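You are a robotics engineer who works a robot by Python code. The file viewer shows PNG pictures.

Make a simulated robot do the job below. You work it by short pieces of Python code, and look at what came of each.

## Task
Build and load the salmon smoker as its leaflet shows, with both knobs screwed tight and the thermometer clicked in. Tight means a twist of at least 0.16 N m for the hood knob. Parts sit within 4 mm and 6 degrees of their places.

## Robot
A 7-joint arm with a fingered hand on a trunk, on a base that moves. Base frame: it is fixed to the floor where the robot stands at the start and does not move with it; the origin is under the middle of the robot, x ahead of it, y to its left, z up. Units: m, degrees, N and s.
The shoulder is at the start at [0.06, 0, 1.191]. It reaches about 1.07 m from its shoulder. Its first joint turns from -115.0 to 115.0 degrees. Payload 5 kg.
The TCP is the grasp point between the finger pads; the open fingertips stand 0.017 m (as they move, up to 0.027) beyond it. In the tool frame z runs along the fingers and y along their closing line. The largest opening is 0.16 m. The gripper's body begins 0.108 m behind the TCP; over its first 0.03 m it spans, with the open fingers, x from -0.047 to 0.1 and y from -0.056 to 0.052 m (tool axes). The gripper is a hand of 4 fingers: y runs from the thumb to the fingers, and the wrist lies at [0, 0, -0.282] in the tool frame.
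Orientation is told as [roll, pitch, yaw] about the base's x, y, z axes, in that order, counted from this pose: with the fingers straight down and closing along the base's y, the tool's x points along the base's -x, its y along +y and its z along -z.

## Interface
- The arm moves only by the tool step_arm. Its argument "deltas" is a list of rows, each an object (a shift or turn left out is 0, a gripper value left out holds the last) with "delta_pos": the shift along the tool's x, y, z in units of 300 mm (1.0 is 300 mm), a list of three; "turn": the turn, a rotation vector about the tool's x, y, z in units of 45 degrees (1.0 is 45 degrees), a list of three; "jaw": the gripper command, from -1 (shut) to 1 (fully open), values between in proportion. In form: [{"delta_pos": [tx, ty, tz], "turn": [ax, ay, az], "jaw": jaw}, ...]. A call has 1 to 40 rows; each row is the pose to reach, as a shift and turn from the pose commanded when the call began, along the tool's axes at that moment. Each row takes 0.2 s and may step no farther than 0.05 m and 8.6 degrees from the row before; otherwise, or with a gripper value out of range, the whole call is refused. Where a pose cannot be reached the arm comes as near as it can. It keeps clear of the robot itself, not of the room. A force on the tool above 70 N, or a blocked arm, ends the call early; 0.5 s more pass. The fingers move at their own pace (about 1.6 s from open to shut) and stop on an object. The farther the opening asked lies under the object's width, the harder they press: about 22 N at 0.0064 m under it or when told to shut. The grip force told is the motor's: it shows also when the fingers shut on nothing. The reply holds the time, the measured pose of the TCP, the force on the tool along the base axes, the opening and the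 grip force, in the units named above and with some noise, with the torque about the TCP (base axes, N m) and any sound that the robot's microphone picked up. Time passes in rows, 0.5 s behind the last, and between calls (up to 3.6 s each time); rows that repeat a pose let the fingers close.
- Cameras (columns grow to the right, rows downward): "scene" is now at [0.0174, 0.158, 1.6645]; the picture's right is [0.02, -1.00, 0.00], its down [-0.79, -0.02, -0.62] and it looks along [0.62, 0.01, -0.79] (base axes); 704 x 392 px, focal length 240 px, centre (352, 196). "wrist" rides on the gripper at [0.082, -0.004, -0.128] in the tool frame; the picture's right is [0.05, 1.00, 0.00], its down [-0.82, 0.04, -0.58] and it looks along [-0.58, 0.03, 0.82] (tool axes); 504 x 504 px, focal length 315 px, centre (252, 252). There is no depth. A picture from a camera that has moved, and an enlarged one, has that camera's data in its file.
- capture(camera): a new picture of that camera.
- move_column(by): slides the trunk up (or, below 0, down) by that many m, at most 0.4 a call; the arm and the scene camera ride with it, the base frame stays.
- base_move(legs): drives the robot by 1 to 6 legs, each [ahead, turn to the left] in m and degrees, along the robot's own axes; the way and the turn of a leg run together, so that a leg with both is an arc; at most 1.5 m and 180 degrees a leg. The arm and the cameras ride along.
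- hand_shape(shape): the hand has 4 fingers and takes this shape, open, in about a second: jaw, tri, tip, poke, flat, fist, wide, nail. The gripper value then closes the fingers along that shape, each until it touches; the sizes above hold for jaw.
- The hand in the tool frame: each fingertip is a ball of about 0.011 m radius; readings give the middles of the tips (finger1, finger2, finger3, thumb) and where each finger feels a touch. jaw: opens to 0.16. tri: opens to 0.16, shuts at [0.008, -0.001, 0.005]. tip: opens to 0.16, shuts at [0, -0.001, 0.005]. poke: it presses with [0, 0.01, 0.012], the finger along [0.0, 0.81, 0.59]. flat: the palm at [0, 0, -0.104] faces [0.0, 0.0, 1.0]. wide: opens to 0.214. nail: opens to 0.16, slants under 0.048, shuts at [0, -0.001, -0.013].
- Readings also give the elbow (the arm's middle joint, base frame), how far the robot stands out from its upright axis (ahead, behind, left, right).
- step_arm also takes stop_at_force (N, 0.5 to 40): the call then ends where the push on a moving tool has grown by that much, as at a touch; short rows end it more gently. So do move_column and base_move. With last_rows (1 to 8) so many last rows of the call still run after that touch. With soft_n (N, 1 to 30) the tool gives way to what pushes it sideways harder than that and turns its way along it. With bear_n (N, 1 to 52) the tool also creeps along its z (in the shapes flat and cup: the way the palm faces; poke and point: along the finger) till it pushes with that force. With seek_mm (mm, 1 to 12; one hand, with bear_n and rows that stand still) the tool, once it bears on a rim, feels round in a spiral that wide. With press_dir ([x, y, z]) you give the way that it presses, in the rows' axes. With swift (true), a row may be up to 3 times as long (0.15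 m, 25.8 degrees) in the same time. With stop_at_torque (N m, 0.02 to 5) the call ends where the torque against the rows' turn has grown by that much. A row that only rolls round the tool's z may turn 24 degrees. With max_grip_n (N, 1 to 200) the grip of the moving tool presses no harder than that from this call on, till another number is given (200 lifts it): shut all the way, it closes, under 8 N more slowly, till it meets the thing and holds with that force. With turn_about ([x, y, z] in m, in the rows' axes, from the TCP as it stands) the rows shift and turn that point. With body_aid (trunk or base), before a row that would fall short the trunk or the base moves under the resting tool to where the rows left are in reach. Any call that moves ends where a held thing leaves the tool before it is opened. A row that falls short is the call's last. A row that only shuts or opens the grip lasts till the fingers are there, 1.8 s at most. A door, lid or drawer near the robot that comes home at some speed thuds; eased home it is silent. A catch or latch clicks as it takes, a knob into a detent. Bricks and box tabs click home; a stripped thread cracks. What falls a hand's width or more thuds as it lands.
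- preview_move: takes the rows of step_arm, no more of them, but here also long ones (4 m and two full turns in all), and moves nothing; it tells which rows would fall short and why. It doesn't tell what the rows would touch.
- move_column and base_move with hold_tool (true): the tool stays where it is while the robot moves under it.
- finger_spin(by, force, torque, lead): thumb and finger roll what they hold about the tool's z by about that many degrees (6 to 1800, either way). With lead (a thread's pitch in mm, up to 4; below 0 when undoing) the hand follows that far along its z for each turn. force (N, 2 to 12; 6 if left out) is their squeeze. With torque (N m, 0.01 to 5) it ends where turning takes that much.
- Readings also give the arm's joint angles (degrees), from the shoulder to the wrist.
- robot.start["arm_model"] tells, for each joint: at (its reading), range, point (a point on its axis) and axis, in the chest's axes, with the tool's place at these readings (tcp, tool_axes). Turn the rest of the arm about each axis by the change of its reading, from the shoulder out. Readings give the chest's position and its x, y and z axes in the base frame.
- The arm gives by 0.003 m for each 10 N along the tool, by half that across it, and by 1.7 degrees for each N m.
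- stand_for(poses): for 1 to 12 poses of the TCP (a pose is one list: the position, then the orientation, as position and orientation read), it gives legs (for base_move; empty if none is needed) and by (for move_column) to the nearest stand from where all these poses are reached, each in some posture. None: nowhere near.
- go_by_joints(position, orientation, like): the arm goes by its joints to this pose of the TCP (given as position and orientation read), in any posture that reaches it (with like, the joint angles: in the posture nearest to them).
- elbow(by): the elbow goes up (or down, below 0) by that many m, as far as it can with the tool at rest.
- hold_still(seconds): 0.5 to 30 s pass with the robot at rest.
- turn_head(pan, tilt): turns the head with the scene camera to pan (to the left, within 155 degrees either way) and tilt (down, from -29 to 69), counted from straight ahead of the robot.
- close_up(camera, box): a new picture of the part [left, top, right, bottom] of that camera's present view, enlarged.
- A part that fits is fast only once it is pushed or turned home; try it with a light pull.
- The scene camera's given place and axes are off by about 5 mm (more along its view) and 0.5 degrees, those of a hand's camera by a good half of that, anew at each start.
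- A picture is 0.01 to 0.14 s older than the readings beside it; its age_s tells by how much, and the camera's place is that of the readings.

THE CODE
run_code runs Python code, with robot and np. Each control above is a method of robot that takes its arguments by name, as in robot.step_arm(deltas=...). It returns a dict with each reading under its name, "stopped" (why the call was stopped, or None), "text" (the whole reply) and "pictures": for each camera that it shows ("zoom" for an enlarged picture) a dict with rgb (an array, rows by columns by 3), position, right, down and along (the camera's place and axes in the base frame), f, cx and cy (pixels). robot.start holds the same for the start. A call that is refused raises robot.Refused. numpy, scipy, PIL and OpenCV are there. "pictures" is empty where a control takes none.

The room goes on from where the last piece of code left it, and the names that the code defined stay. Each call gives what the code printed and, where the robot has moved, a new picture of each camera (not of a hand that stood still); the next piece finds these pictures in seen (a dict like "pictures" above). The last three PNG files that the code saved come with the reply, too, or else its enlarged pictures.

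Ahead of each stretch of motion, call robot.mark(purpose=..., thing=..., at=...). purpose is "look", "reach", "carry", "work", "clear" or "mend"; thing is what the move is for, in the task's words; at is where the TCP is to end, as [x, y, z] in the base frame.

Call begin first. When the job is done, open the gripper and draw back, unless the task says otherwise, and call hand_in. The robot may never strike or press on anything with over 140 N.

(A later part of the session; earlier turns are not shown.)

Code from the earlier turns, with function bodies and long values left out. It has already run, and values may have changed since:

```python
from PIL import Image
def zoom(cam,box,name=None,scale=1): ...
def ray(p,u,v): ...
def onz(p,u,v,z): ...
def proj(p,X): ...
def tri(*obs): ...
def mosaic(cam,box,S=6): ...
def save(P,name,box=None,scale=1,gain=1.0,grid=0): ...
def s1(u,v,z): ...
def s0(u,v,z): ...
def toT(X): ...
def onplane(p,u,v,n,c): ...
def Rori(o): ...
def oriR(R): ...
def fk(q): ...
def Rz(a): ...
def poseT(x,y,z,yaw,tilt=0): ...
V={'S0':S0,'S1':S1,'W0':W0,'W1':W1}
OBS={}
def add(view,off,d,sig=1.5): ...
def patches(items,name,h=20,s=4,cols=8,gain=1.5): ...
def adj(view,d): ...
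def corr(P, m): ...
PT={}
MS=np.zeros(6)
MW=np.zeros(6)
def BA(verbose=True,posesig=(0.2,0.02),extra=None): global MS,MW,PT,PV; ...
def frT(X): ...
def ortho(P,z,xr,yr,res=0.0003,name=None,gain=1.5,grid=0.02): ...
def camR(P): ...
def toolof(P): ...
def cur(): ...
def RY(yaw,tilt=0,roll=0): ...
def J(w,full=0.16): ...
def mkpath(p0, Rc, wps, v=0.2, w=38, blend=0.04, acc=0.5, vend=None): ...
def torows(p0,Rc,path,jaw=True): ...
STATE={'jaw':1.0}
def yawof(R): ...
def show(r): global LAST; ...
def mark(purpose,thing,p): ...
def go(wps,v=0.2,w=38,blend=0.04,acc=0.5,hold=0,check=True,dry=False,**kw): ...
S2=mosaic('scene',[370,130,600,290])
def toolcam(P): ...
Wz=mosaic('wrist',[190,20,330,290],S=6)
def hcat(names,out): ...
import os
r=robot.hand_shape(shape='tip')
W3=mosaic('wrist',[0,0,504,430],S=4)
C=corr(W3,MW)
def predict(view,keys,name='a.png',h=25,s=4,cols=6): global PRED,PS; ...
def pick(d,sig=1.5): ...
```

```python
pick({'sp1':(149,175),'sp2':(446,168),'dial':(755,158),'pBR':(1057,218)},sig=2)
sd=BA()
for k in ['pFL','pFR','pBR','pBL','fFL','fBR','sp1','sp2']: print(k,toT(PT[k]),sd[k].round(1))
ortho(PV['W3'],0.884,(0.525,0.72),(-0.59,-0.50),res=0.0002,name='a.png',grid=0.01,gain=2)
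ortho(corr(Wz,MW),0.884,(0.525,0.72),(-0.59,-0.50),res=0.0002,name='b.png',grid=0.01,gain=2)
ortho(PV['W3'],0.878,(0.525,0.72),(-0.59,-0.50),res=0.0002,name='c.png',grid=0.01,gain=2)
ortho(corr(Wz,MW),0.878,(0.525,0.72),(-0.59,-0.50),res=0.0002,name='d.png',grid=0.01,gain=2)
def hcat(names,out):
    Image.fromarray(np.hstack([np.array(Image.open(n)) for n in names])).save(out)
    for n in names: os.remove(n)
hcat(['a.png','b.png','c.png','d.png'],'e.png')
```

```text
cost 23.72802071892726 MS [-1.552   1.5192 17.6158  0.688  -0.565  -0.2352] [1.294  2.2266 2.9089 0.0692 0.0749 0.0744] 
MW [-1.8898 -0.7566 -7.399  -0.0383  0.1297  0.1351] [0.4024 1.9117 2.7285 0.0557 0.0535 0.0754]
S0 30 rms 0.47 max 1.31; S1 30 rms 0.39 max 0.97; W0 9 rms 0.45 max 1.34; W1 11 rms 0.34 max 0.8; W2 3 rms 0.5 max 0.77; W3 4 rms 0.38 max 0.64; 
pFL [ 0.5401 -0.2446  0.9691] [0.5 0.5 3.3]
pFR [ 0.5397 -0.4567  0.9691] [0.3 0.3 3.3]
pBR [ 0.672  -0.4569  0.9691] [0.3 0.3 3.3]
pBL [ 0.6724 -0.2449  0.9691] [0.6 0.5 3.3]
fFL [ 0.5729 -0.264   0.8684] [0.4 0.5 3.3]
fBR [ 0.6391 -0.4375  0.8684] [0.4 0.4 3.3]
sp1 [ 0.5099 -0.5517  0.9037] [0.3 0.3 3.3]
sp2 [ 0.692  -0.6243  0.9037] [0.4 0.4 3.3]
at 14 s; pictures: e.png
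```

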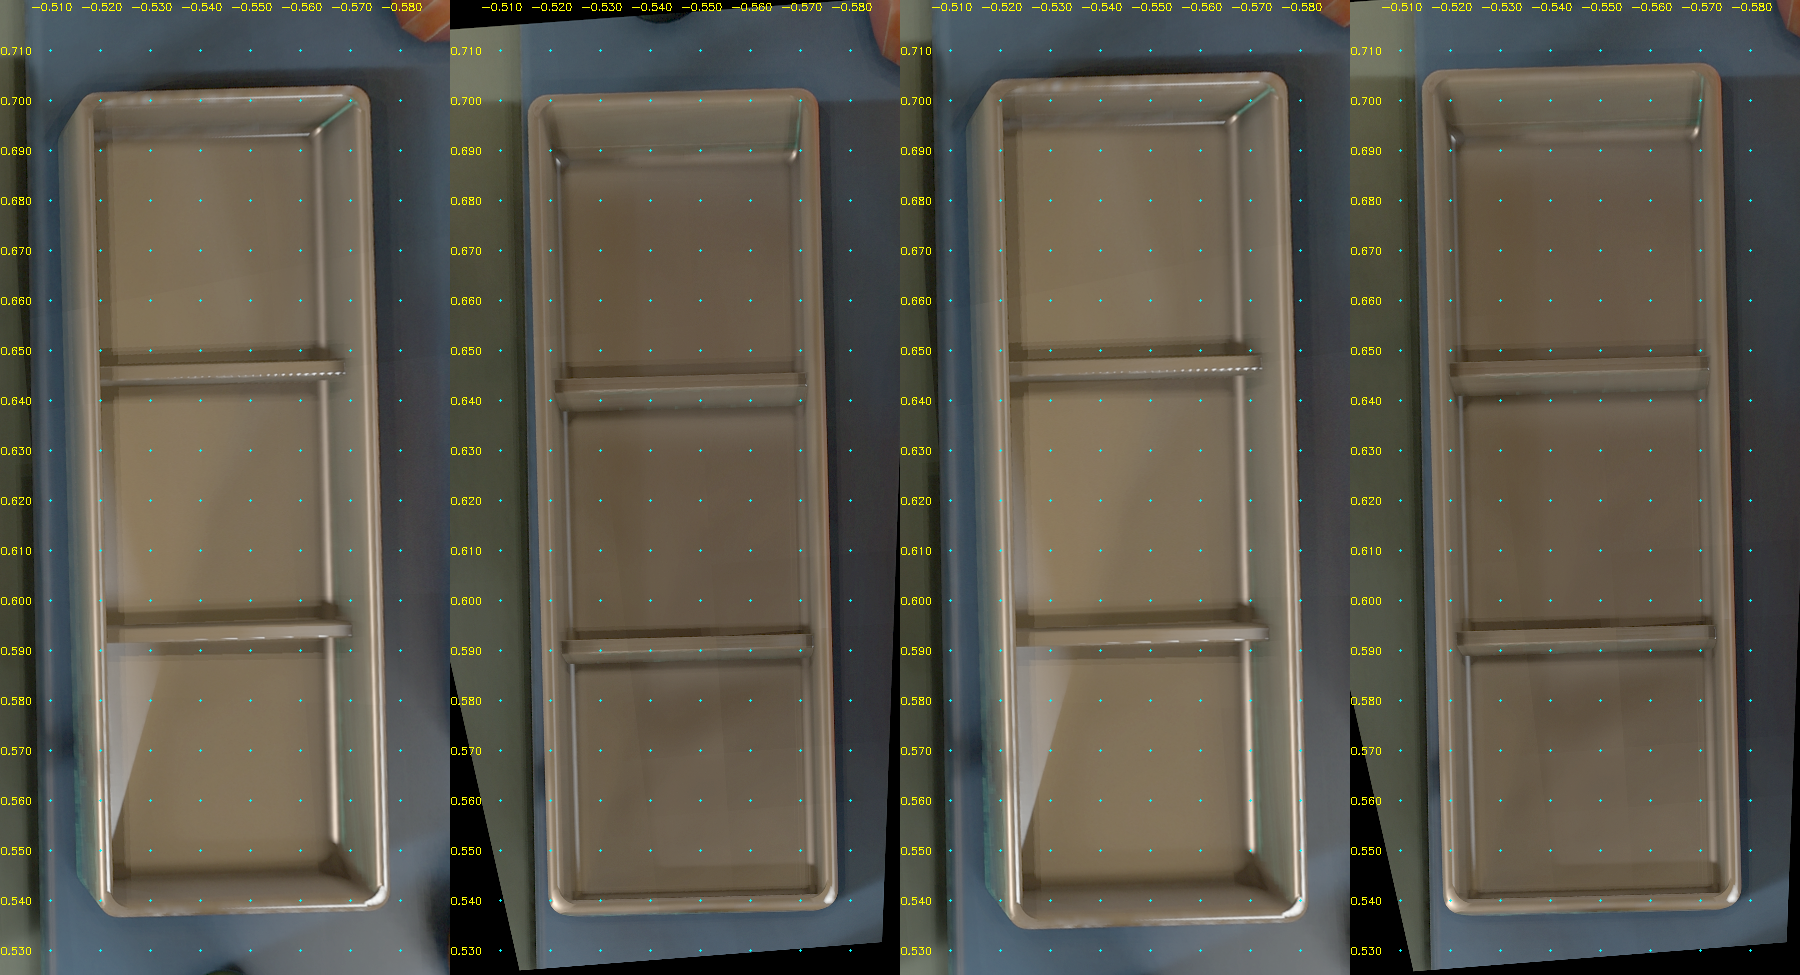

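```python
r=go([((0.622,-0.5466,0.93),RY(-88.55),J(0.068)),((0.6208,-0.5466,0.896),RY(-88.55),J(0.068))],v=0.05,acc=0.3)
print(r['fingertips'])
p,R=cur()
f=np.array(r['fingertips']);mid=(f[1]+f[3])/2;print('mid',p+R@mid)
tx=np.array([0.6199,-0.5466])-(R@mid)[:2]
r=go([((tx[0],tx[1],0.880),RY(-88.55),J(0.068))],v=0.012,acc=0.2,stop_at_force=2.5)
print(r['text'])
```

```text
T pos [ 0.6206 -0.547   0.8967] yaw -88.26 z axis [-0.0019 -0.0026 -1.    ] | F [1.  0.7 0.6] Tq [ 0.01 -0.03  0.04] w 0.0734 gf 0.1 | q [28.0, 40.7, -6.3, 100.6, -5.7, 45.5, -52.7] stopped None
    ["joints allow a turn about the tool's z of: [310.0, -150.0]"]
[[0.0297, 0.1251, -0.0151], [-0.0003, 0.0453, 0.0059], [-0.0297, 0.1244, -0.0147], [0.0001, -0.0512, 0.0046]]
mid [ 0.6176 -0.5472  0.8915]
T pos [ 0.6228 -0.5458  0.8913] yaw -88.99 z axis [-0.0017 -0.0023 -1.    ] | F [-0.8  1.4  1.1] Tq [ 0.03 -0.04 -0.04] w 0.0678 gf 0.2 | q [27.9, 41.4, -6.3, 100.4, -5.3, 44.9, -52.0] stopped stopped in row 5: the force on the tool changed by as much as was asked; the commanded pose now lies on the row's line, as far along as the tool got
    ['touch: [-, [0.0011, 0.0438, 0.0183], -, -]', "joints allow a turn about the tool's z of: [300.0, -150.0]", "stopped in row 5: the force on the tool changed by as much as was asked; the commanded pose now lies on the row's line, as far along as the tool got"]
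clock: 17.4
position: [0.8104, -0.1605, 0.891]
orientation: [-0.1, -0.1, -58.8]
contact_force: [-1.4, 0.8, 1.1]
ft_torque: [0.05, -0.02, -0.04]
grip_width: 0.0678
gripper_force: 0.2
shape: tip
fingertips: [[0.0297, 0.1251, -0.0151], [-0.0001, 0.044, 0.0059], [-0.0297, 0.1244, -0.0147], [0.0001, -0.0475, 0.004]]
touch: [-, [0.0011, 0.0438, 0.0183], -, -]
joint angles: [27.9, 41.4, -6.3, 100.4, -5.3, 44.9, -52.0]
elbow: [0.5388, -0.1177, 1.4539]
joints allow a turn about the tool's z of: [300.0, -150.0]
trunk travel left (down, up): [-0.8, 0.19]
robot x, y, heading: [0.2006, -0.1433, 28.4]
stands out: [0.672, 0.302, 0.345, 0.369]
chest position: [0.2021, -0.1464, 1.1906]
chest axes: [[0.8795, 0.4759, 0.0], [-0.4759, 0.8795, 0.0001], [0.0001, 0.0, 1.0]]
head pan, tilt: [1.1, 52.0]
stopped in row 5: the force on the tool changed by as much as was asked; the commanded pose now lies on the row's line, as far along as the tool got
at 17 s; pictures: scene, wrist
```

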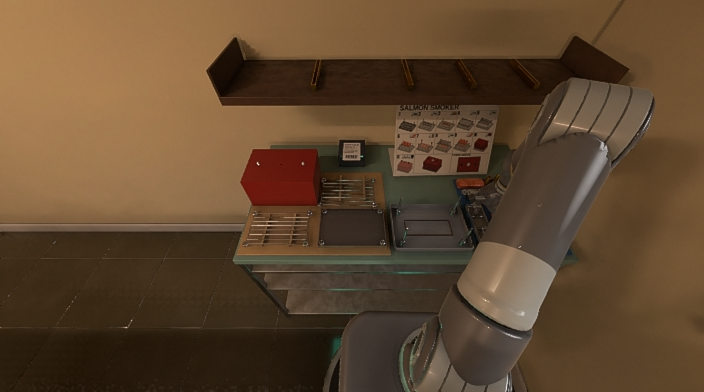

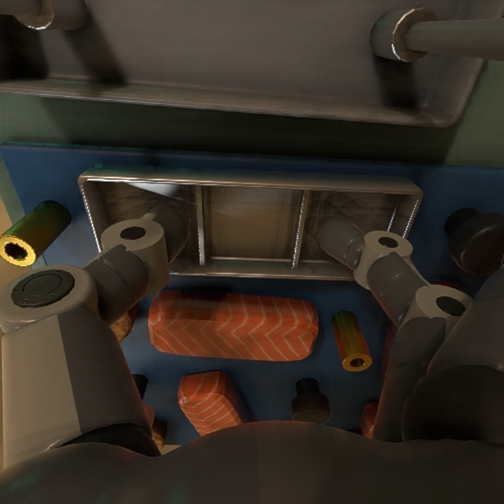

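```python
def grip(jaw=-1.0,n=4,**kw):
    r=robot.step_arm(deltas=[{'jaw':jaw}]*n,**kw);STATE['jaw']=jaw;show(r);print(r['fingertips']);return r
r=grip(n=3,max_grip_n=10,bear_n=2)
Wz=mosaic('wrist',[60,140,440,320],S=3);save(Wz,'a.png',gain=2)
```

```text
T pos [ 0.6227 -0.5457  0.8913] yaw -88.97 z axis [-0.0032 -0.0026 -1.    ] | F [ 1.6 -0.1  3. ] Tq [-0.01  0.05  0.02] w 0.0494 gf 4.3 | q [27.8, 41.4, -6.3, 100.3, -5.4, 45.0, -52.0] stopped None
    ['mean force: [0.32, 0.25, 2.14]', 'touch: [-, [-0.0004, 0.0274, 0.0118], -, [0.0004, -0.0308, 0.0105]]', "joints allow a turn about the tool's z of: [300.0, -150.0]"]
[[0.0301, 0.1112, -0.0044], [-0.0004, 0.0342, 0.0057], [-0.0302, 0.1117, -0.0048], [0.0004, -0.0375, 0.0035]]
at 19 s; pictures: scene, wrist, a.png
```

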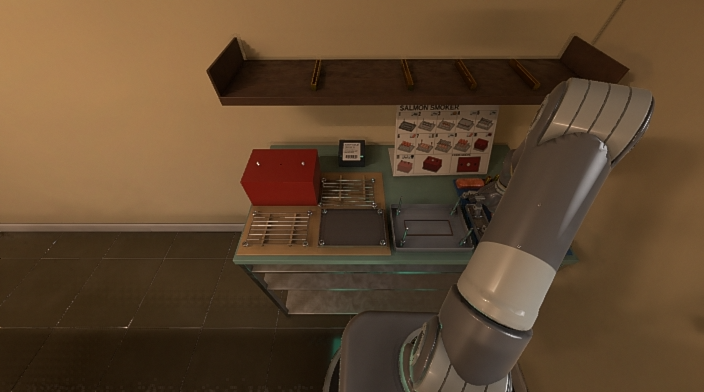

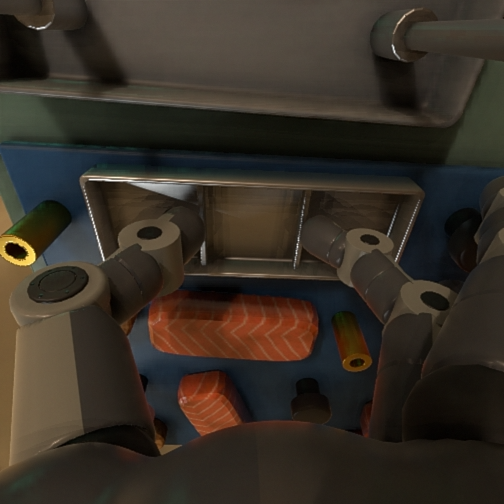

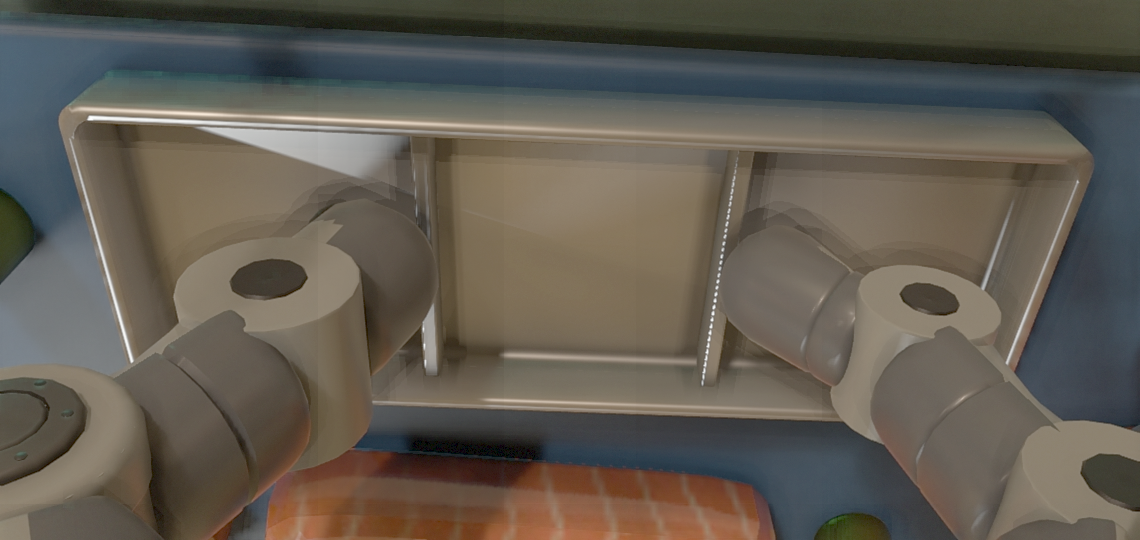

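```python
p,R=cur()
mark('carry','chip tray',(0.606,-0.351,0.89))
r=go([(p+[0,0,0.008],None,-1.0)],v=0.015,acc=0.3,hold=3);print(r['fingertips'])
Wz2=mosaic('wrist',[60,140,440,320],S=3);save(Wz2,'a.png',gain=2)
```

```text
T pos [ 0.6225 -0.5445  0.8976] yaw -88.85 z axis [-0.0012 -0.0021 -1.    ] | F [-0.6  0.5 -0.1] Tq [ 0.02 -0.02  0.  ] w 0.025 gf 10.9 | q [27.7, 40.6, -6.4, 100.4, -5.7, 45.8, -52.1] stopped stopped in row 6: the held thing left the tool; the commanded pose is now the measured one
    ["joints allow a turn about the tool's z of: [310.0, -150.0]", 'stopped in row 6: the held thing left the tool; the commanded pose is now the measured one']
[[0.03, 0.1025, 0.0005], [0.0001, 0.0136, 0.0032], [-0.0297, 0.1015, 0.0008], [-0.0003, -0.0211, 0.0016]]
at 22 s; pictures: scene, wrist, a.png
```

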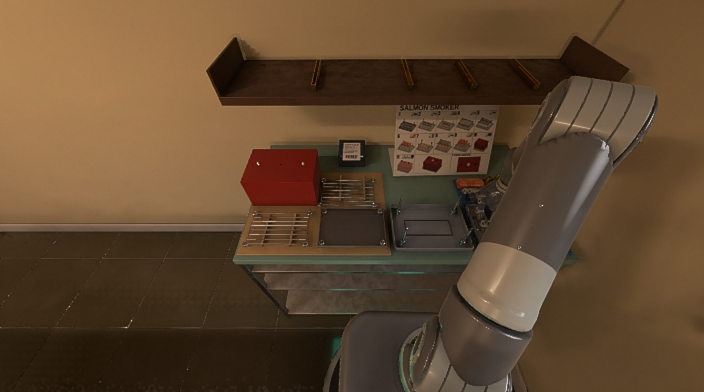

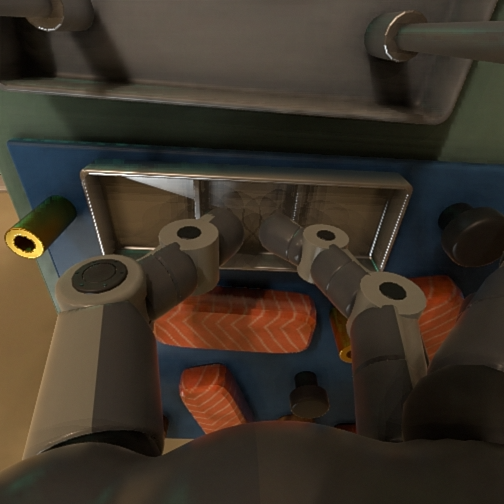

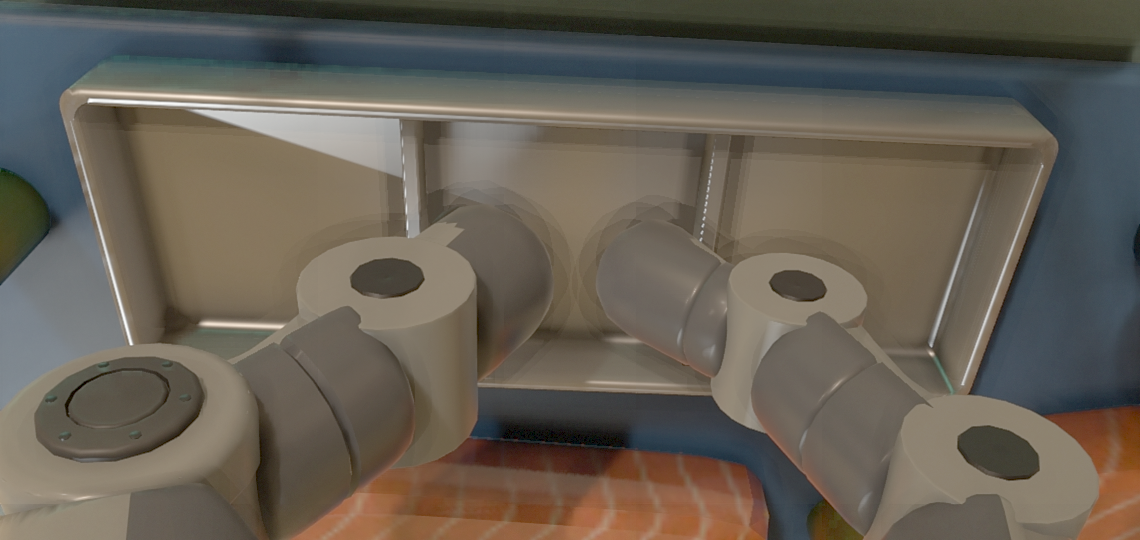

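```python
mark('mend','chip tray',(0.62,-0.549,0.888))
p,R=cur()
r=go([((p[0],p[1],0.935),None,J(0.05))],v=0.1,acc=0.3)
r=robot.hand_shape(shape='jaw');STATE['jaw']=1.0
r=go([((0.62,-0.548,0.94),RY(-125),J(0.063)),((0.62,-0.549,0.915),RY(-178.55),J(0.063))],w=42,max_grip_n=200)
print(r['fingertips'])
W4=mosaic('wrist',[0,0,504,430],S=4);V['W4']=W4
save(W4,'b.png',gain=1.7,scale=0.7)
ortho(corr(W4,MW),0.884,(0.49,0.78),(-0.66,-0.44),res=0.00025,name='a.png',grid=0.01,gain=2)
```

```text
T pos [ 0.6227 -0.544   0.9362] yaw -88.94 z axis [-0.0018 -0.0031 -1.    ] | F [1.  0.2 0.3] Tq [-0.02  0.02  0.02] w 0.0489 gf 0.0 | q [27.3, 36.9, -6.9, 100.4, -7.5, 50.3, -53.1] stopped None
    ["joints allow a turn about the tool's z of: [320.0, -150.0]"]
T pos [ 0.6194 -0.5504  0.9142] yaw -178.42 z axis [-0.007  -0.0002 -1.    ] | F [ 0.2 -0.2  0. ] Tq [-0.03 -0.02  0.02] w 0.0632 gf 0.0 | q [12.0, 42.5, -28.1, 100.0, 13.0, 51.9, 19.8] stopped None
    ["joints allow a turn about the tool's z of: [220.0, -240.0]"]
[[0.0306, 0.042, 0.0059], [-0.0001, 0.0416, 0.0058], [-0.0308, 0.0416, 0.006], [0.0003, -0.0437, 0.0038]]
at 27 s; pictures: scene, wrist, b.png, a.png
```

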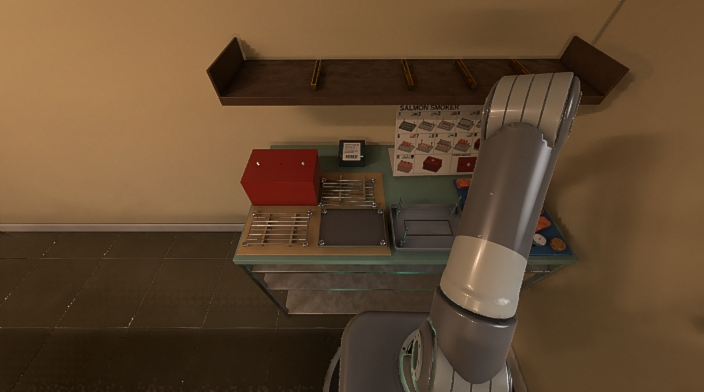

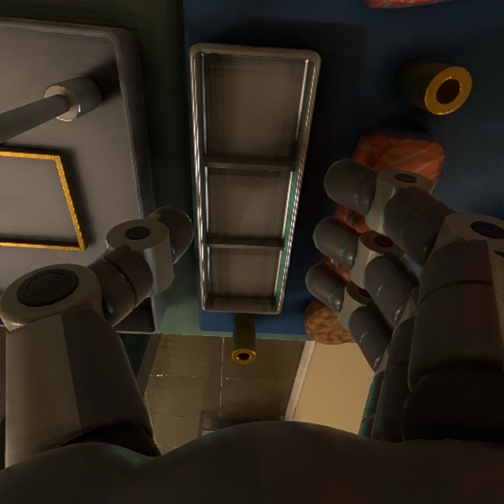

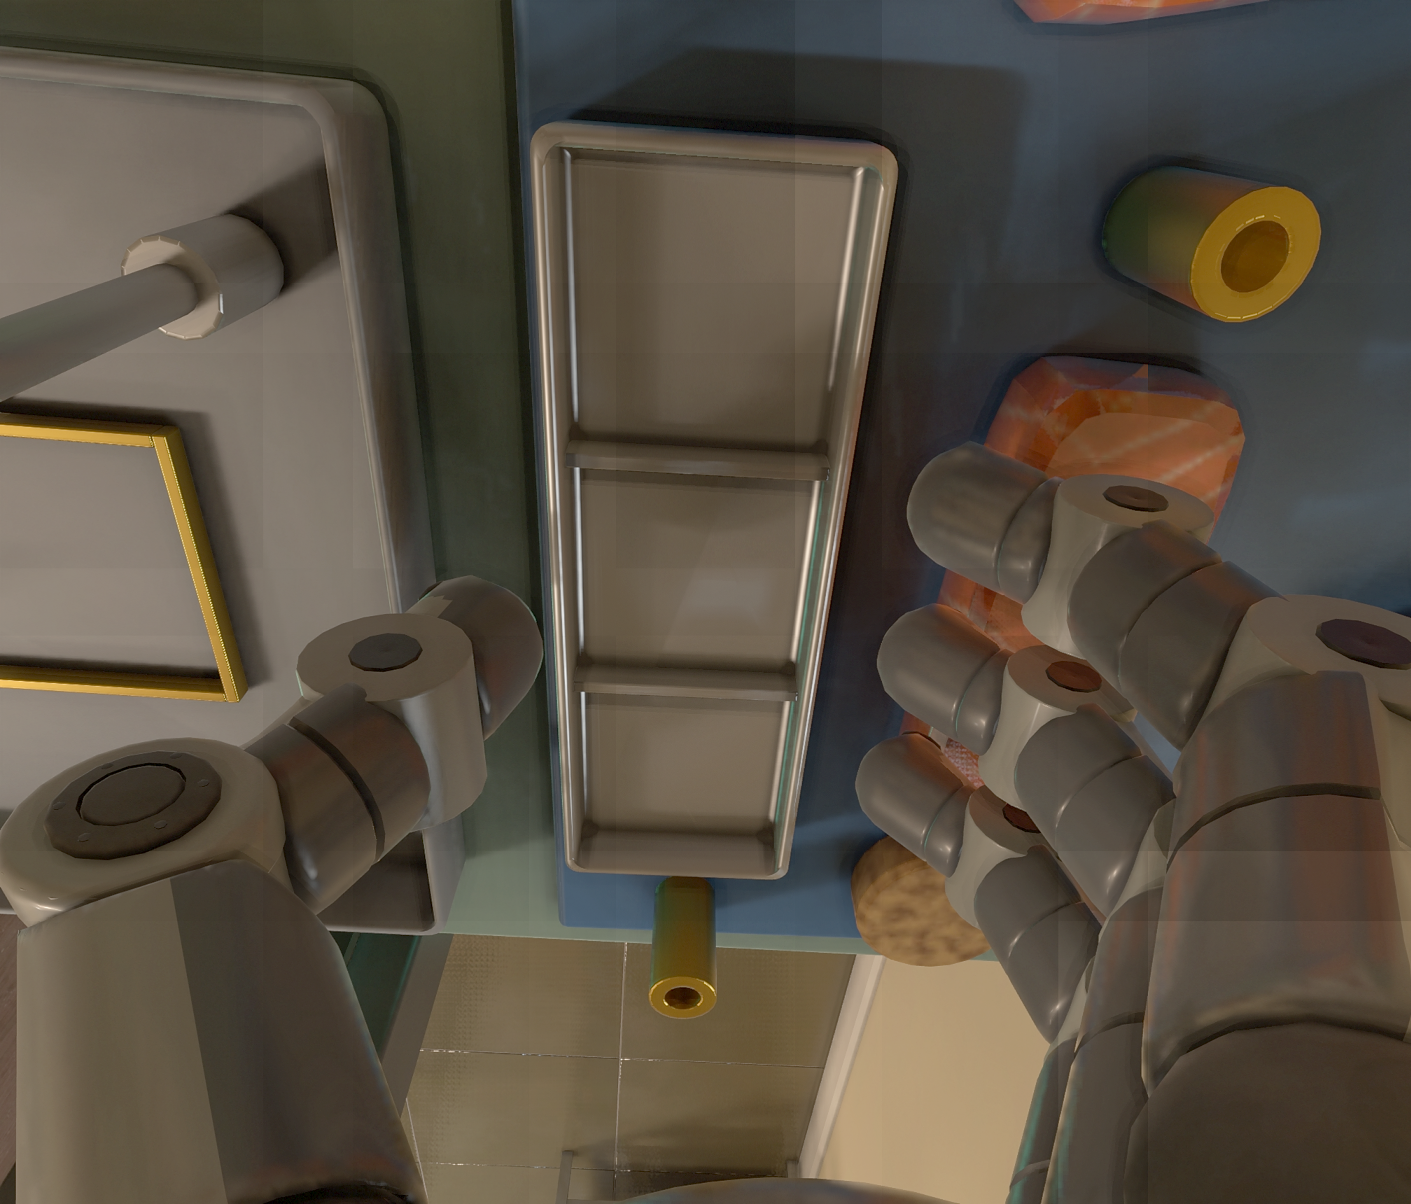

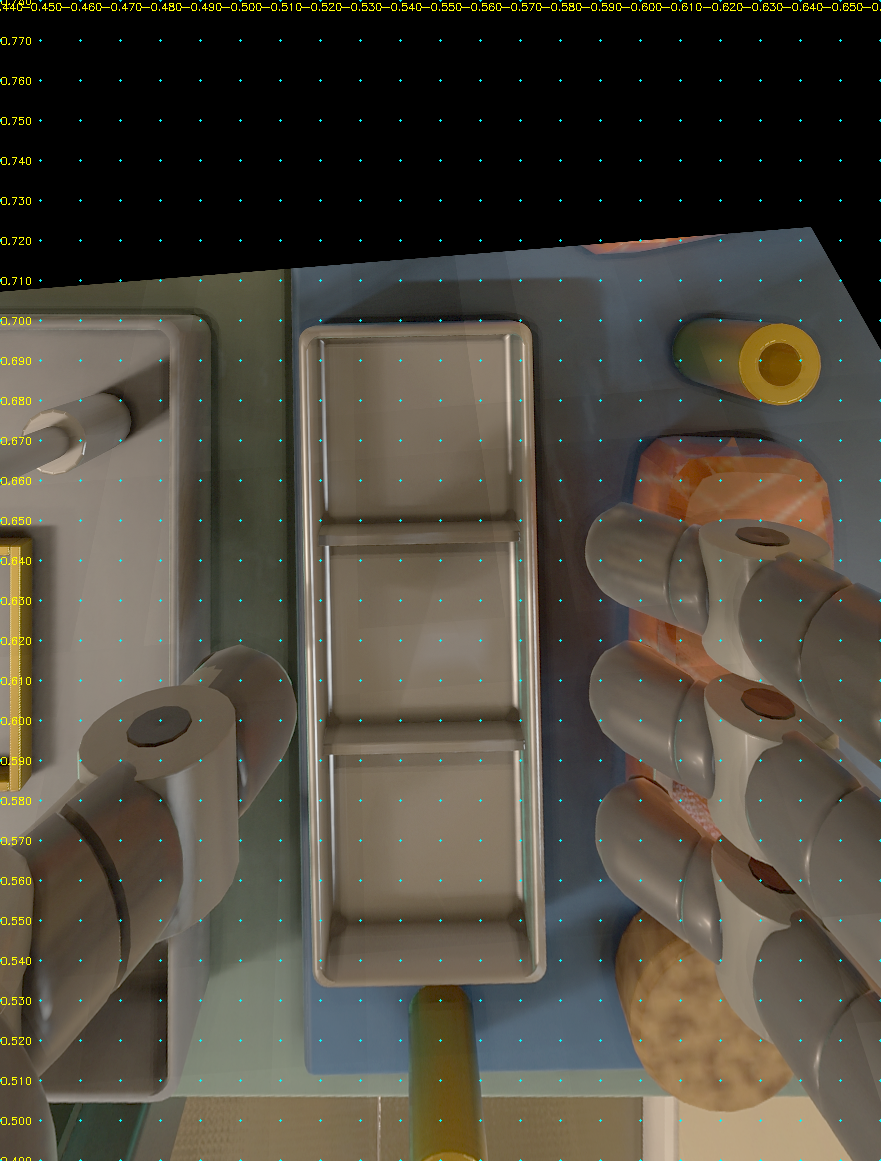

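```python
predict('W4',['sp1','sp2','fFR','fBR'],h=70,s=2,cols=4)
```

```text
at 27 s; pictures: a.png
```

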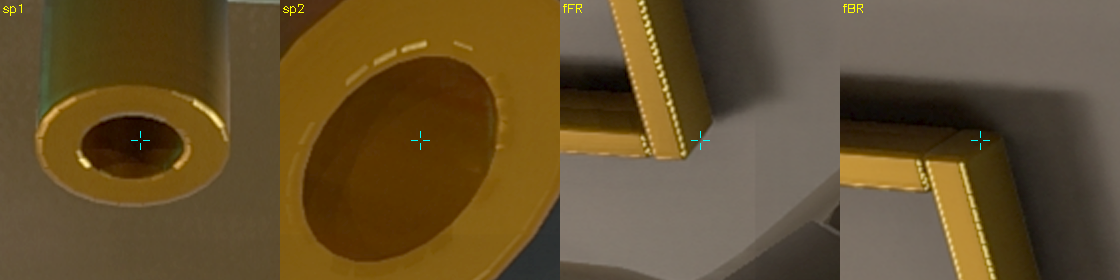

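```python
pick({'sp1':(133,146),'sp2':(400,159),'fFR':(687,159),'fBR':(965,160)},sig=2)
sd=BA()
for k in ['pFL','pFR','pBR','pBL','fFL','fBR','sp1','sp2']: print(k,toT(PT[k]),sd[k].round(1))
for v in PV:
    print(v,toT(PV[v]['position']-corr(V[v],MS if v[0]=='S' else MW)['position'])*1e3)
sd=BA(posesig=(0.5,0.05))
for k in ['pFL','pFR','pBR','pBL','fFL','fBR','sp1','sp2']: print(k,toT(PT[k]),sd[k].round(1))
for v in PV:
    print(v,toT(PV[v]['position']-corr(V[v],MS if v[0]=='S' else MW)['position'])*1e3)
ortho(PV['W4'],0.884,(0.52,0.72),(-0.62,-0.47),res=0.0002,name='a.png',grid=0.01,gain=2)
```

```text
cost 28.783733124068675 MS [-1.6268  1.2529 17.9318  0.6894 -0.5636 -0.1838] [1.277  2.2358 2.92   0.0688 0.0741 0.0716] 
MW [-1.9473 -0.9895 -7.7721 -0.0264  0.1909  0.2278] [0.3322 1.9321 2.7479 0.0498 0.0502 0.0644]
S0 30 rms 0.5 max 1.39; S1 30 rms 0.39 max 1.03; W0 9 rms 0.38 max 0.97; W1 11 rms 0.33 max 0.71; W2 3 rms 0.74 max 1.02; W3 4 rms 0.4 max 0.57; W4 4 rms 0.49 max 0.94; 
pFL [ 0.54   -0.2444  0.9695] [0.5 0.4 3.4]
pFR [ 0.5395 -0.4562  0.9695] [0.3 0.3 3.4]
pBR [ 0.6717 -0.4566  0.9695] [0.3 0.3 3.4]
pBL [ 0.6723 -0.2447  0.9695] [0.5 0.4 3.4]
fFL [ 0.5727 -0.2636  0.8692] [0.4 0.5 3.4]
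fBR [ 0.6386 -0.4371  0.8693] [0.2 0.2 3.4]
sp1 [ 0.5098 -0.5512  0.9038] [0.2 0.2 3.4]
sp2 [ 0.6917 -0.6239  0.9038] [0.3 0.3 3.4]
S0 [ 0.0418  0.046  -0.0046]
S1 [-0.0115 -0.0561 -0.0043]
W0 [ 0.     -0.0136  0.015 ]
W1 [-0.0925 -0.1176 -0.0175]
W2 [0.2586 0.3213 0.2973]
W3 [-0.2818 -0.0285 -0.0806]
W4 [ 0.1411 -0.0945 -0.1477]
cost 22.22181506464205 MS [-1.5898  1.2095 18.1451  0.6913 -0.5517 -0.1928] [1.5413 2.2983 3.2963 0.0855 0.0943 0.1027] 
MW [-2.0236 -0.7927 -7.9702 -0.0311  0.2079  0.2131] [0.5003 1.9375 2.7966 0.071  0.0796 0.0955]
S0 30 rms 0.47 max 1.31; S1 30 rms 0.39 max 1.07; W0 9 rms 0.33 max 0.92; W1 11 rms 0.27 max 0.52; W2 3 rms 0.25 max 0.36; W3 4 rms 0.26 max 0.45; W4 4 rms 0.35 max 0.75; 
pFL [ 0.54   -0.2445  0.9698] [0.7 0.6 3.4]
pFR [ 0.5394 -0.4563  0.9698] [0.4 0.4 3.4]
pBR [ 0.6715 -0.4566  0.9698] [0.4 0.4 3.4]
pBL [ 0.6721 -0.2448  0.9698] [0.8 0.7 3.4]
fFL [ 0.5726 -0.2636  0.8695] [0.6 0.7 3.4]
fBR [ 0.6386 -0.4371  0.8695] [0.4 0.4 3.4]
sp1 [ 0.5097 -0.5513  0.9041] [0.4 0.3 3.4]
sp2 [ 0.6917 -0.6239  0.9041] [0.4 0.4 3.4]
S0 [ 0.1107  0.1047 -0.0484]
S1 [-0.0258 -0.1184 -0.0067]
W0 [-0.0665 -0.0255  0.0138]
W1 [-0.1236 -0.2166  0.0084]
W2 [0.2969 0.4409 0.4467]
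W3 [-0.3574 -0.0304 -0.1871]
W4 [ 0.2018 -0.1239 -0.1954]
at 27 s; pictures: a.png
```

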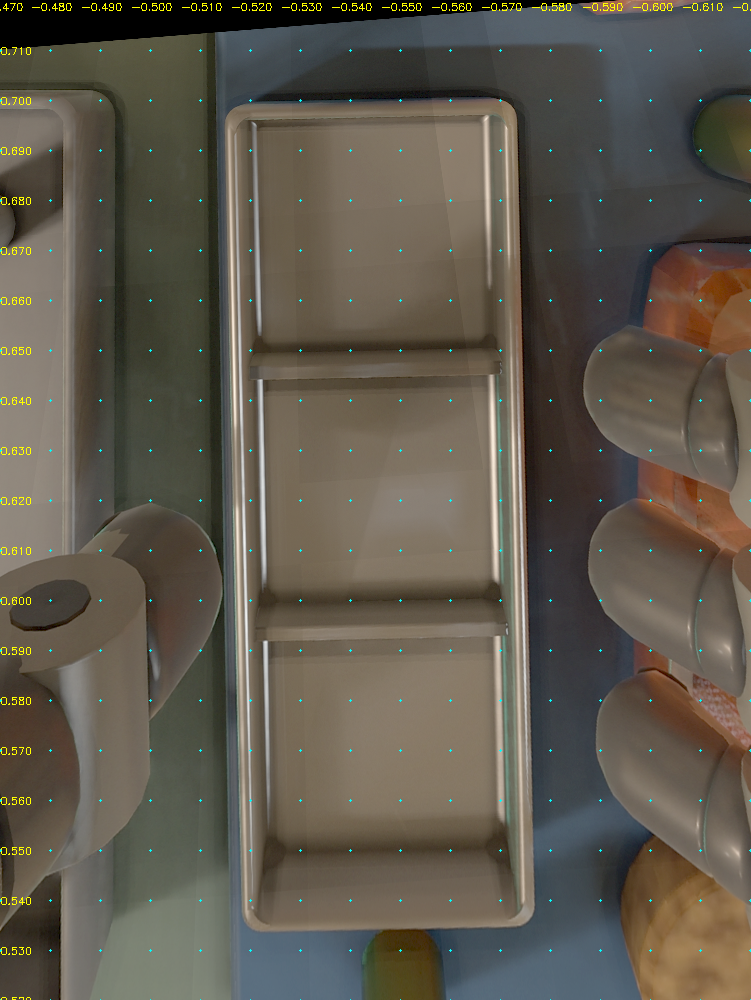

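```python
r=go([((0.617,-0.5468,0.903),RY(-178.8)),((0.617,-0.5468,0.8872),RY(-178.8))],v=0.025,acc=0.2,stop_at_force=5,blend=0.004)
r=grip(n=2,max_grip_n=14)
```

```text
T pos [ 0.6159 -0.546   0.8877] yaw -178.82 z axis [ 0.0032 -0.0028 -1.    ] | F [-0.6  1.8  2.6] Tq [-0.21 -0.01  0.01] w 0.0632 gf 0.0 | q [12.7, 44.3, -26.7, 101.4, 16.2, 47.5, 19.9] stopped None
    ['touch: [[0.0301, 0.0626, -0.0026], [0.0001, 0.0632, -0.0046], [-0.0304, 0.0626, -0.004], -]', "joints allow a turn about the tool's z of: [210.0, -240.0]"]
T pos [ 0.6161 -0.5463  0.888 ] yaw -178.84 z axis [ 0.0007 -0.0036 -1.    ] | F [0.6 1.  0.4] Tq [-0.09  0.01 -0.03] w 0.0537 gf 14.0 | q [12.9, 44.4, -26.5, 101.4, 16.3, 47.5, 19.8] stopped None
    ['mean force: [-0.24, 0.06, 1.3]', 'touch: [[0.0298, 0.0298, 0.007], [-0.0003, 0.0281, 0.0063], [-0.0298, 0.0284, 0.0059], [-0.0003, -0.0298, 0.0043]]', "joints allow a turn about the tool's z of: [210.0, -240.0]"]
[[0.0296, 0.0371, 0.0078], [0.0002, 0.037, 0.0061], [-0.0299, 0.0365, 0.0056], [0.0, -0.0392, 0.0038]]
at 30 s; pictures: scene, wrist
```

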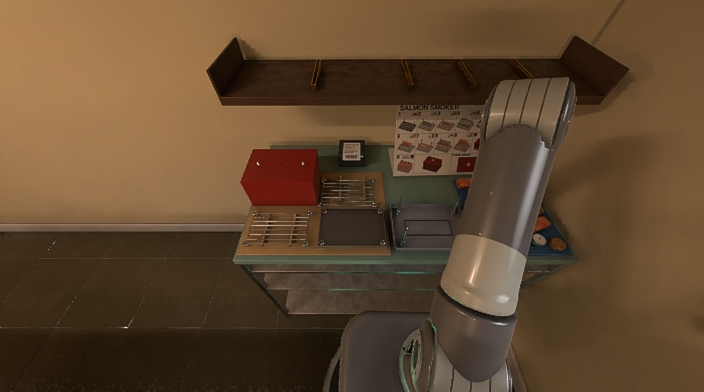

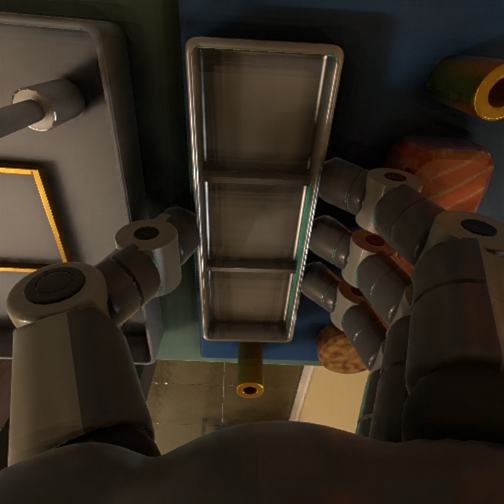

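```python
FC=toT(np.mean([PT[k] for k in('fFL','fFR','fBR','fBL')],0));print(FC)
mark('carry','chip tray',(FC[0],FC[1],0.887))
p,R=cur()
r=go([((p[0],p[1],0.93),R),((0.612,-0.53,1.01),RY(-170)),((FC[0],-0.37,1.01),RY(-97)),((FC[0]+0.001,FC[1],0.96),RY(-90.15)),((FC[0]+0.001,FC[1],0.902),RY(-90.15))],v=0.15,w=38,blend=0.03)
W5=mosaic('wrist',[0,0,504,430],S=4);V['W5']=W5
save(W5,'b.png',gain=1.7,scale=0.7)
```

```text
[ 0.6056 -0.3504  0.8695]
T pos [ 0.6094 -0.3502  0.9017] yaw -90.26 z axis [ 0.0075  0.0079 -0.9999] | F [ 0.7  0.8 -1.6] Tq [-0.01 -0.01  0.02] w 0.0533 gf 14.6 | q [7.1, 30.9, -7.8, 119.2, 0.1, 35.0, -32.0] stopped None
    ['touch: [[0.03, 0.0277, 0.0066], [-0.0006, 0.0279, 0.006], [-0.0303, 0.0286, 0.0056], [0.0001, -0.0308, 0.0044]]', "joints allow a turn about the tool's z of: [290.0, -180.0]"]
at 34 s; pictures: scene, wrist, b.png
```

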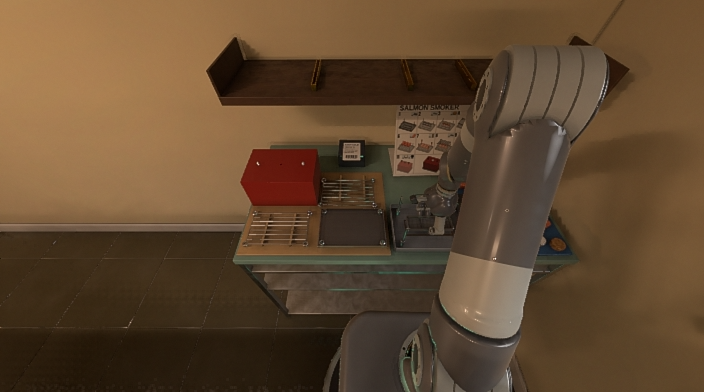

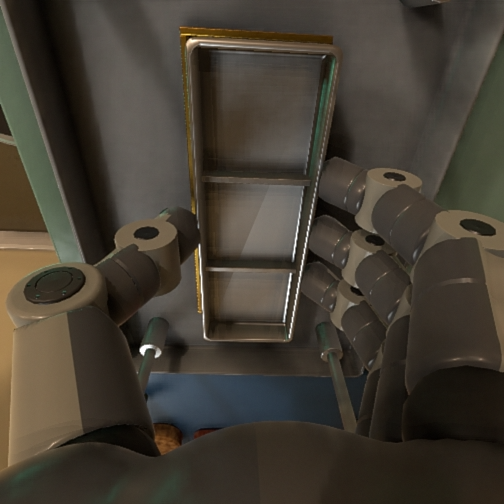

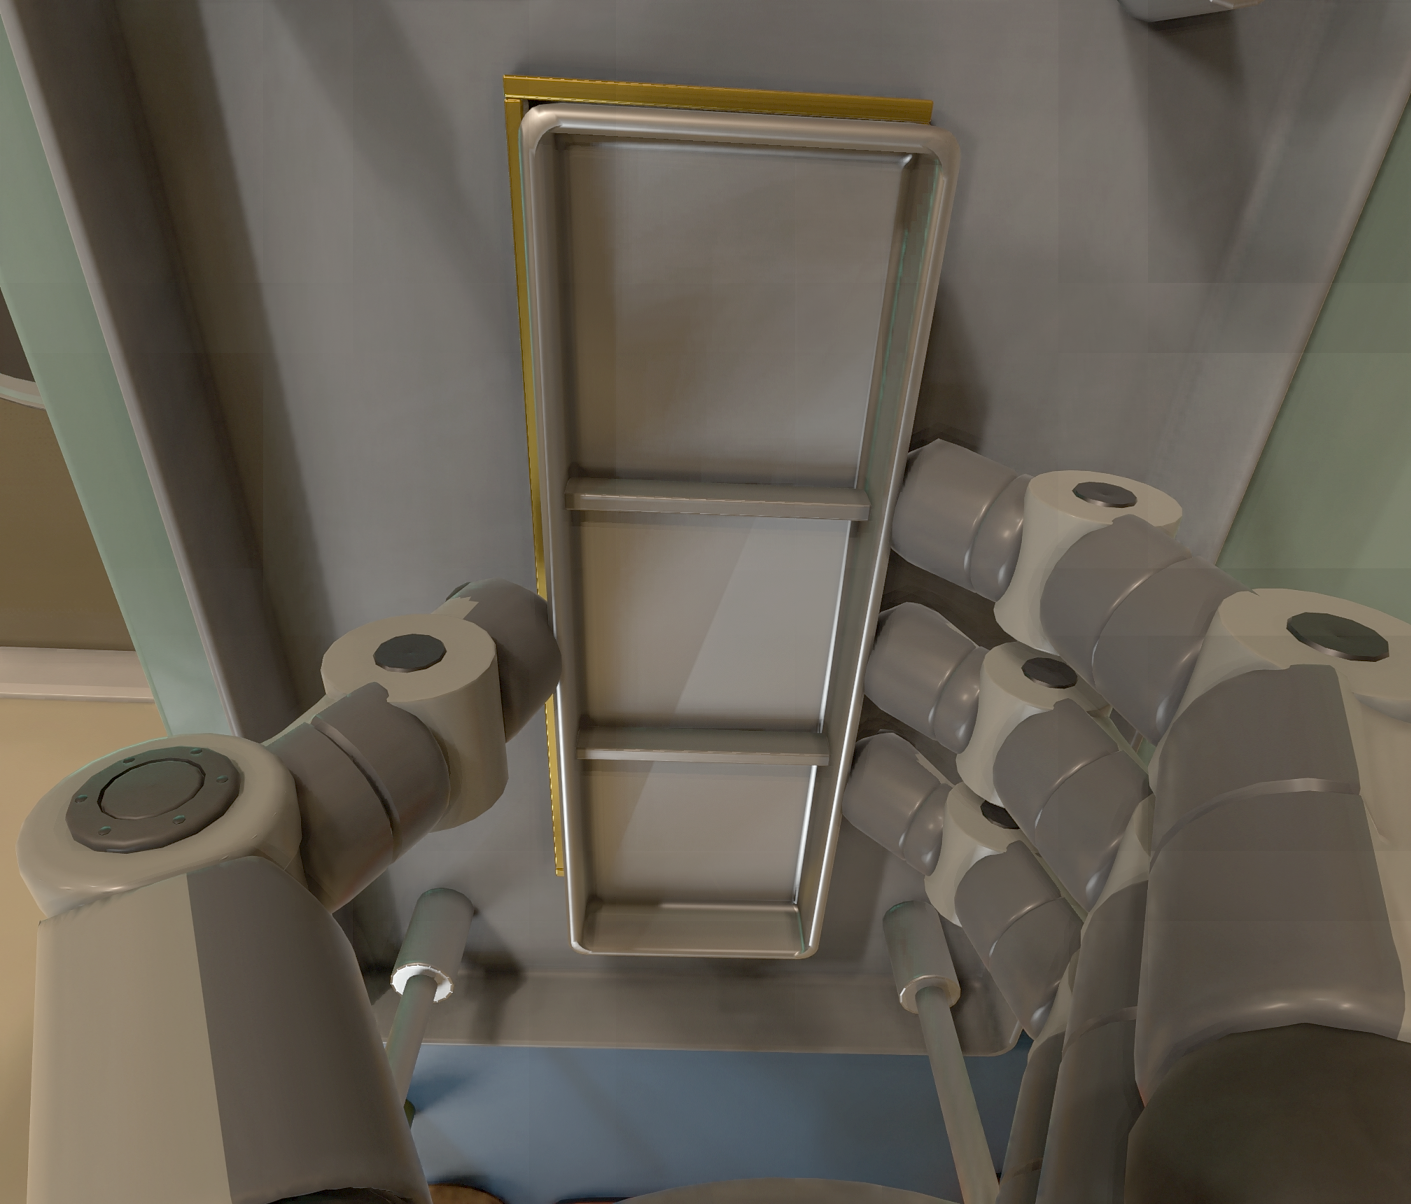

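```python
predict('W5',['fFL','fBL','fFR'],h=40,s=3,cols=3,name='c.png')
p,R=cur()
C=corr(W5,MW)
ortho(C,p[2]-0.0045,(0.56,0.66),(-0.45,-0.25),res=0.00015,name='a.png',grid=0.01,gain=2)
ortho(C,0.8695,(0.56,0.66),(-0.45,-0.25),res=0.00015,name='b.png',grid=0.01,gain=2)
```

```text
at 34 s; pictures: c.png, a.png, b.png
```

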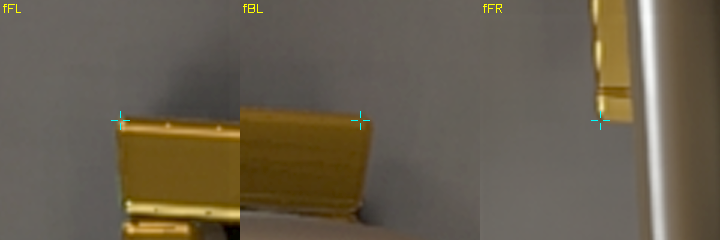

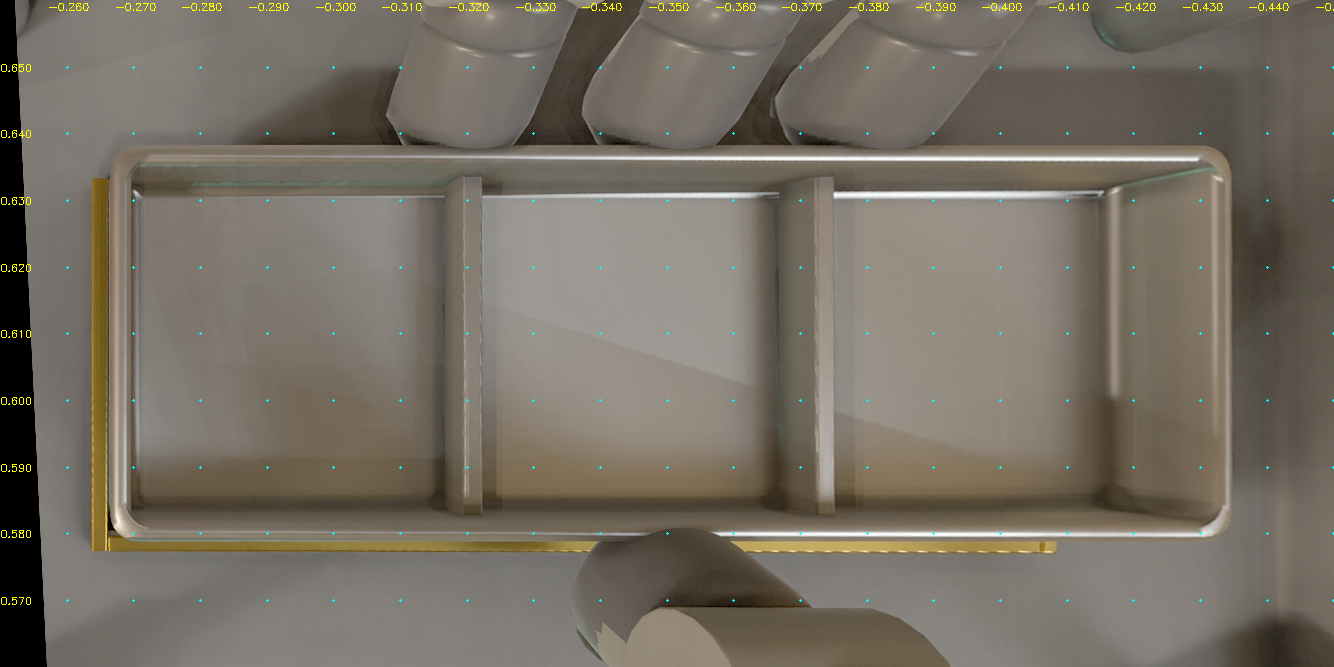

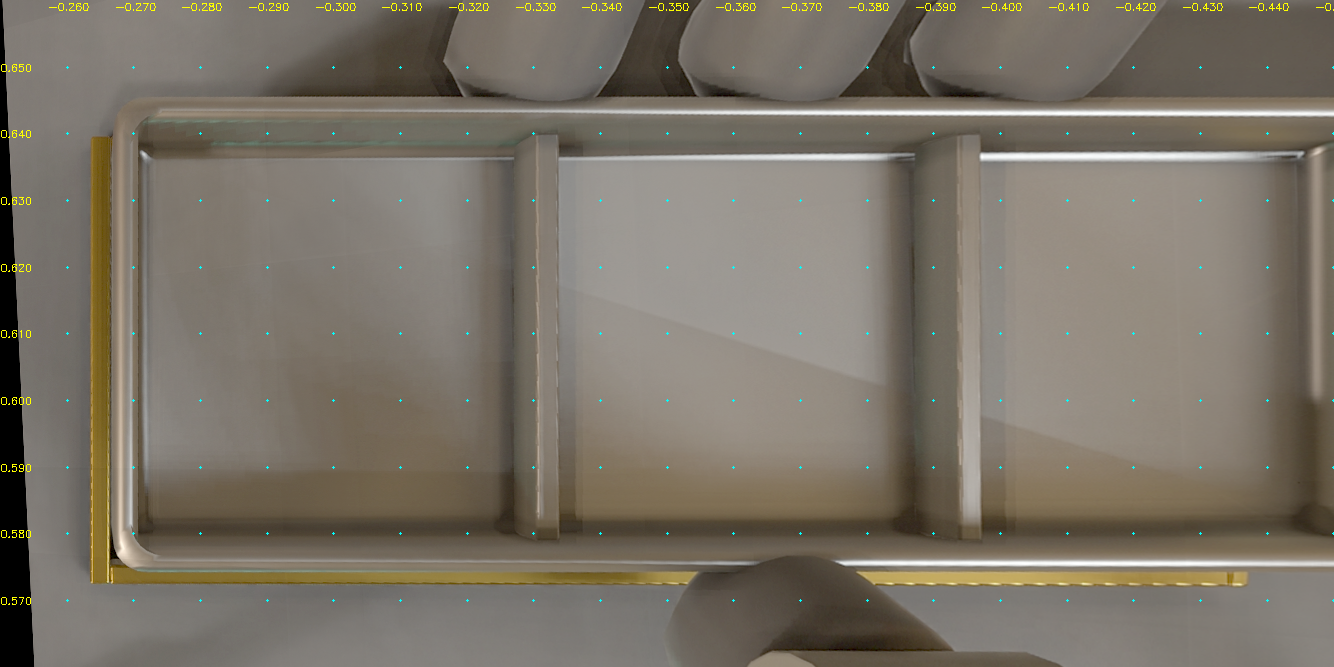

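```python
r=go([((0.6066,-0.3519,0.897),RY(-90.45)),((0.6066,-0.3519,0.883),RY(-90.45))],v=0.012,acc=0.2,stop_at_force=3,blend=0.002)
Wz=mosaic('wrist',[120,0,400,380],S=4)
p,R=cur()
ortho(corr(Wz,MW),0.8695,(0.56,0.66),(-0.45,-0.25),res=0.00015,name='b.png',grid=0.01,gain=2)
```

```text
T pos [ 0.6063 -0.3527  0.8864] yaw -90.36 z axis [ 0.0011 -0.0016 -1.    ] | F [ 0.4  0.2 -1.3] Tq [ 0.05  0.03 -0.02] w 0.0533 gf 13.6 | q [7.0, 32.8, -7.8, 119.3, 0.4, 33.0, -31.2] stopped stopped in row 10: the force on the tool changed by as much as was asked; the commanded pose now lies on the row's line, as far along as the tool got
    ['touch: [[0.0297, 0.0295, 0.0074], [-0.0001, 0.0284, 0.0057], [-0.0306, 0.0292, 0.0065], [0.0008, -0.0299, 0.0038]]', "joints allow a turn about the tool's z of: [290.0, -190.0]", "stopped in row 10: the force on the tool changed by as much as was asked; the commanded pose now lies on the row's line, as far along as the tool got"]
at 37 s; pictures: scene, wrist, b.png
```

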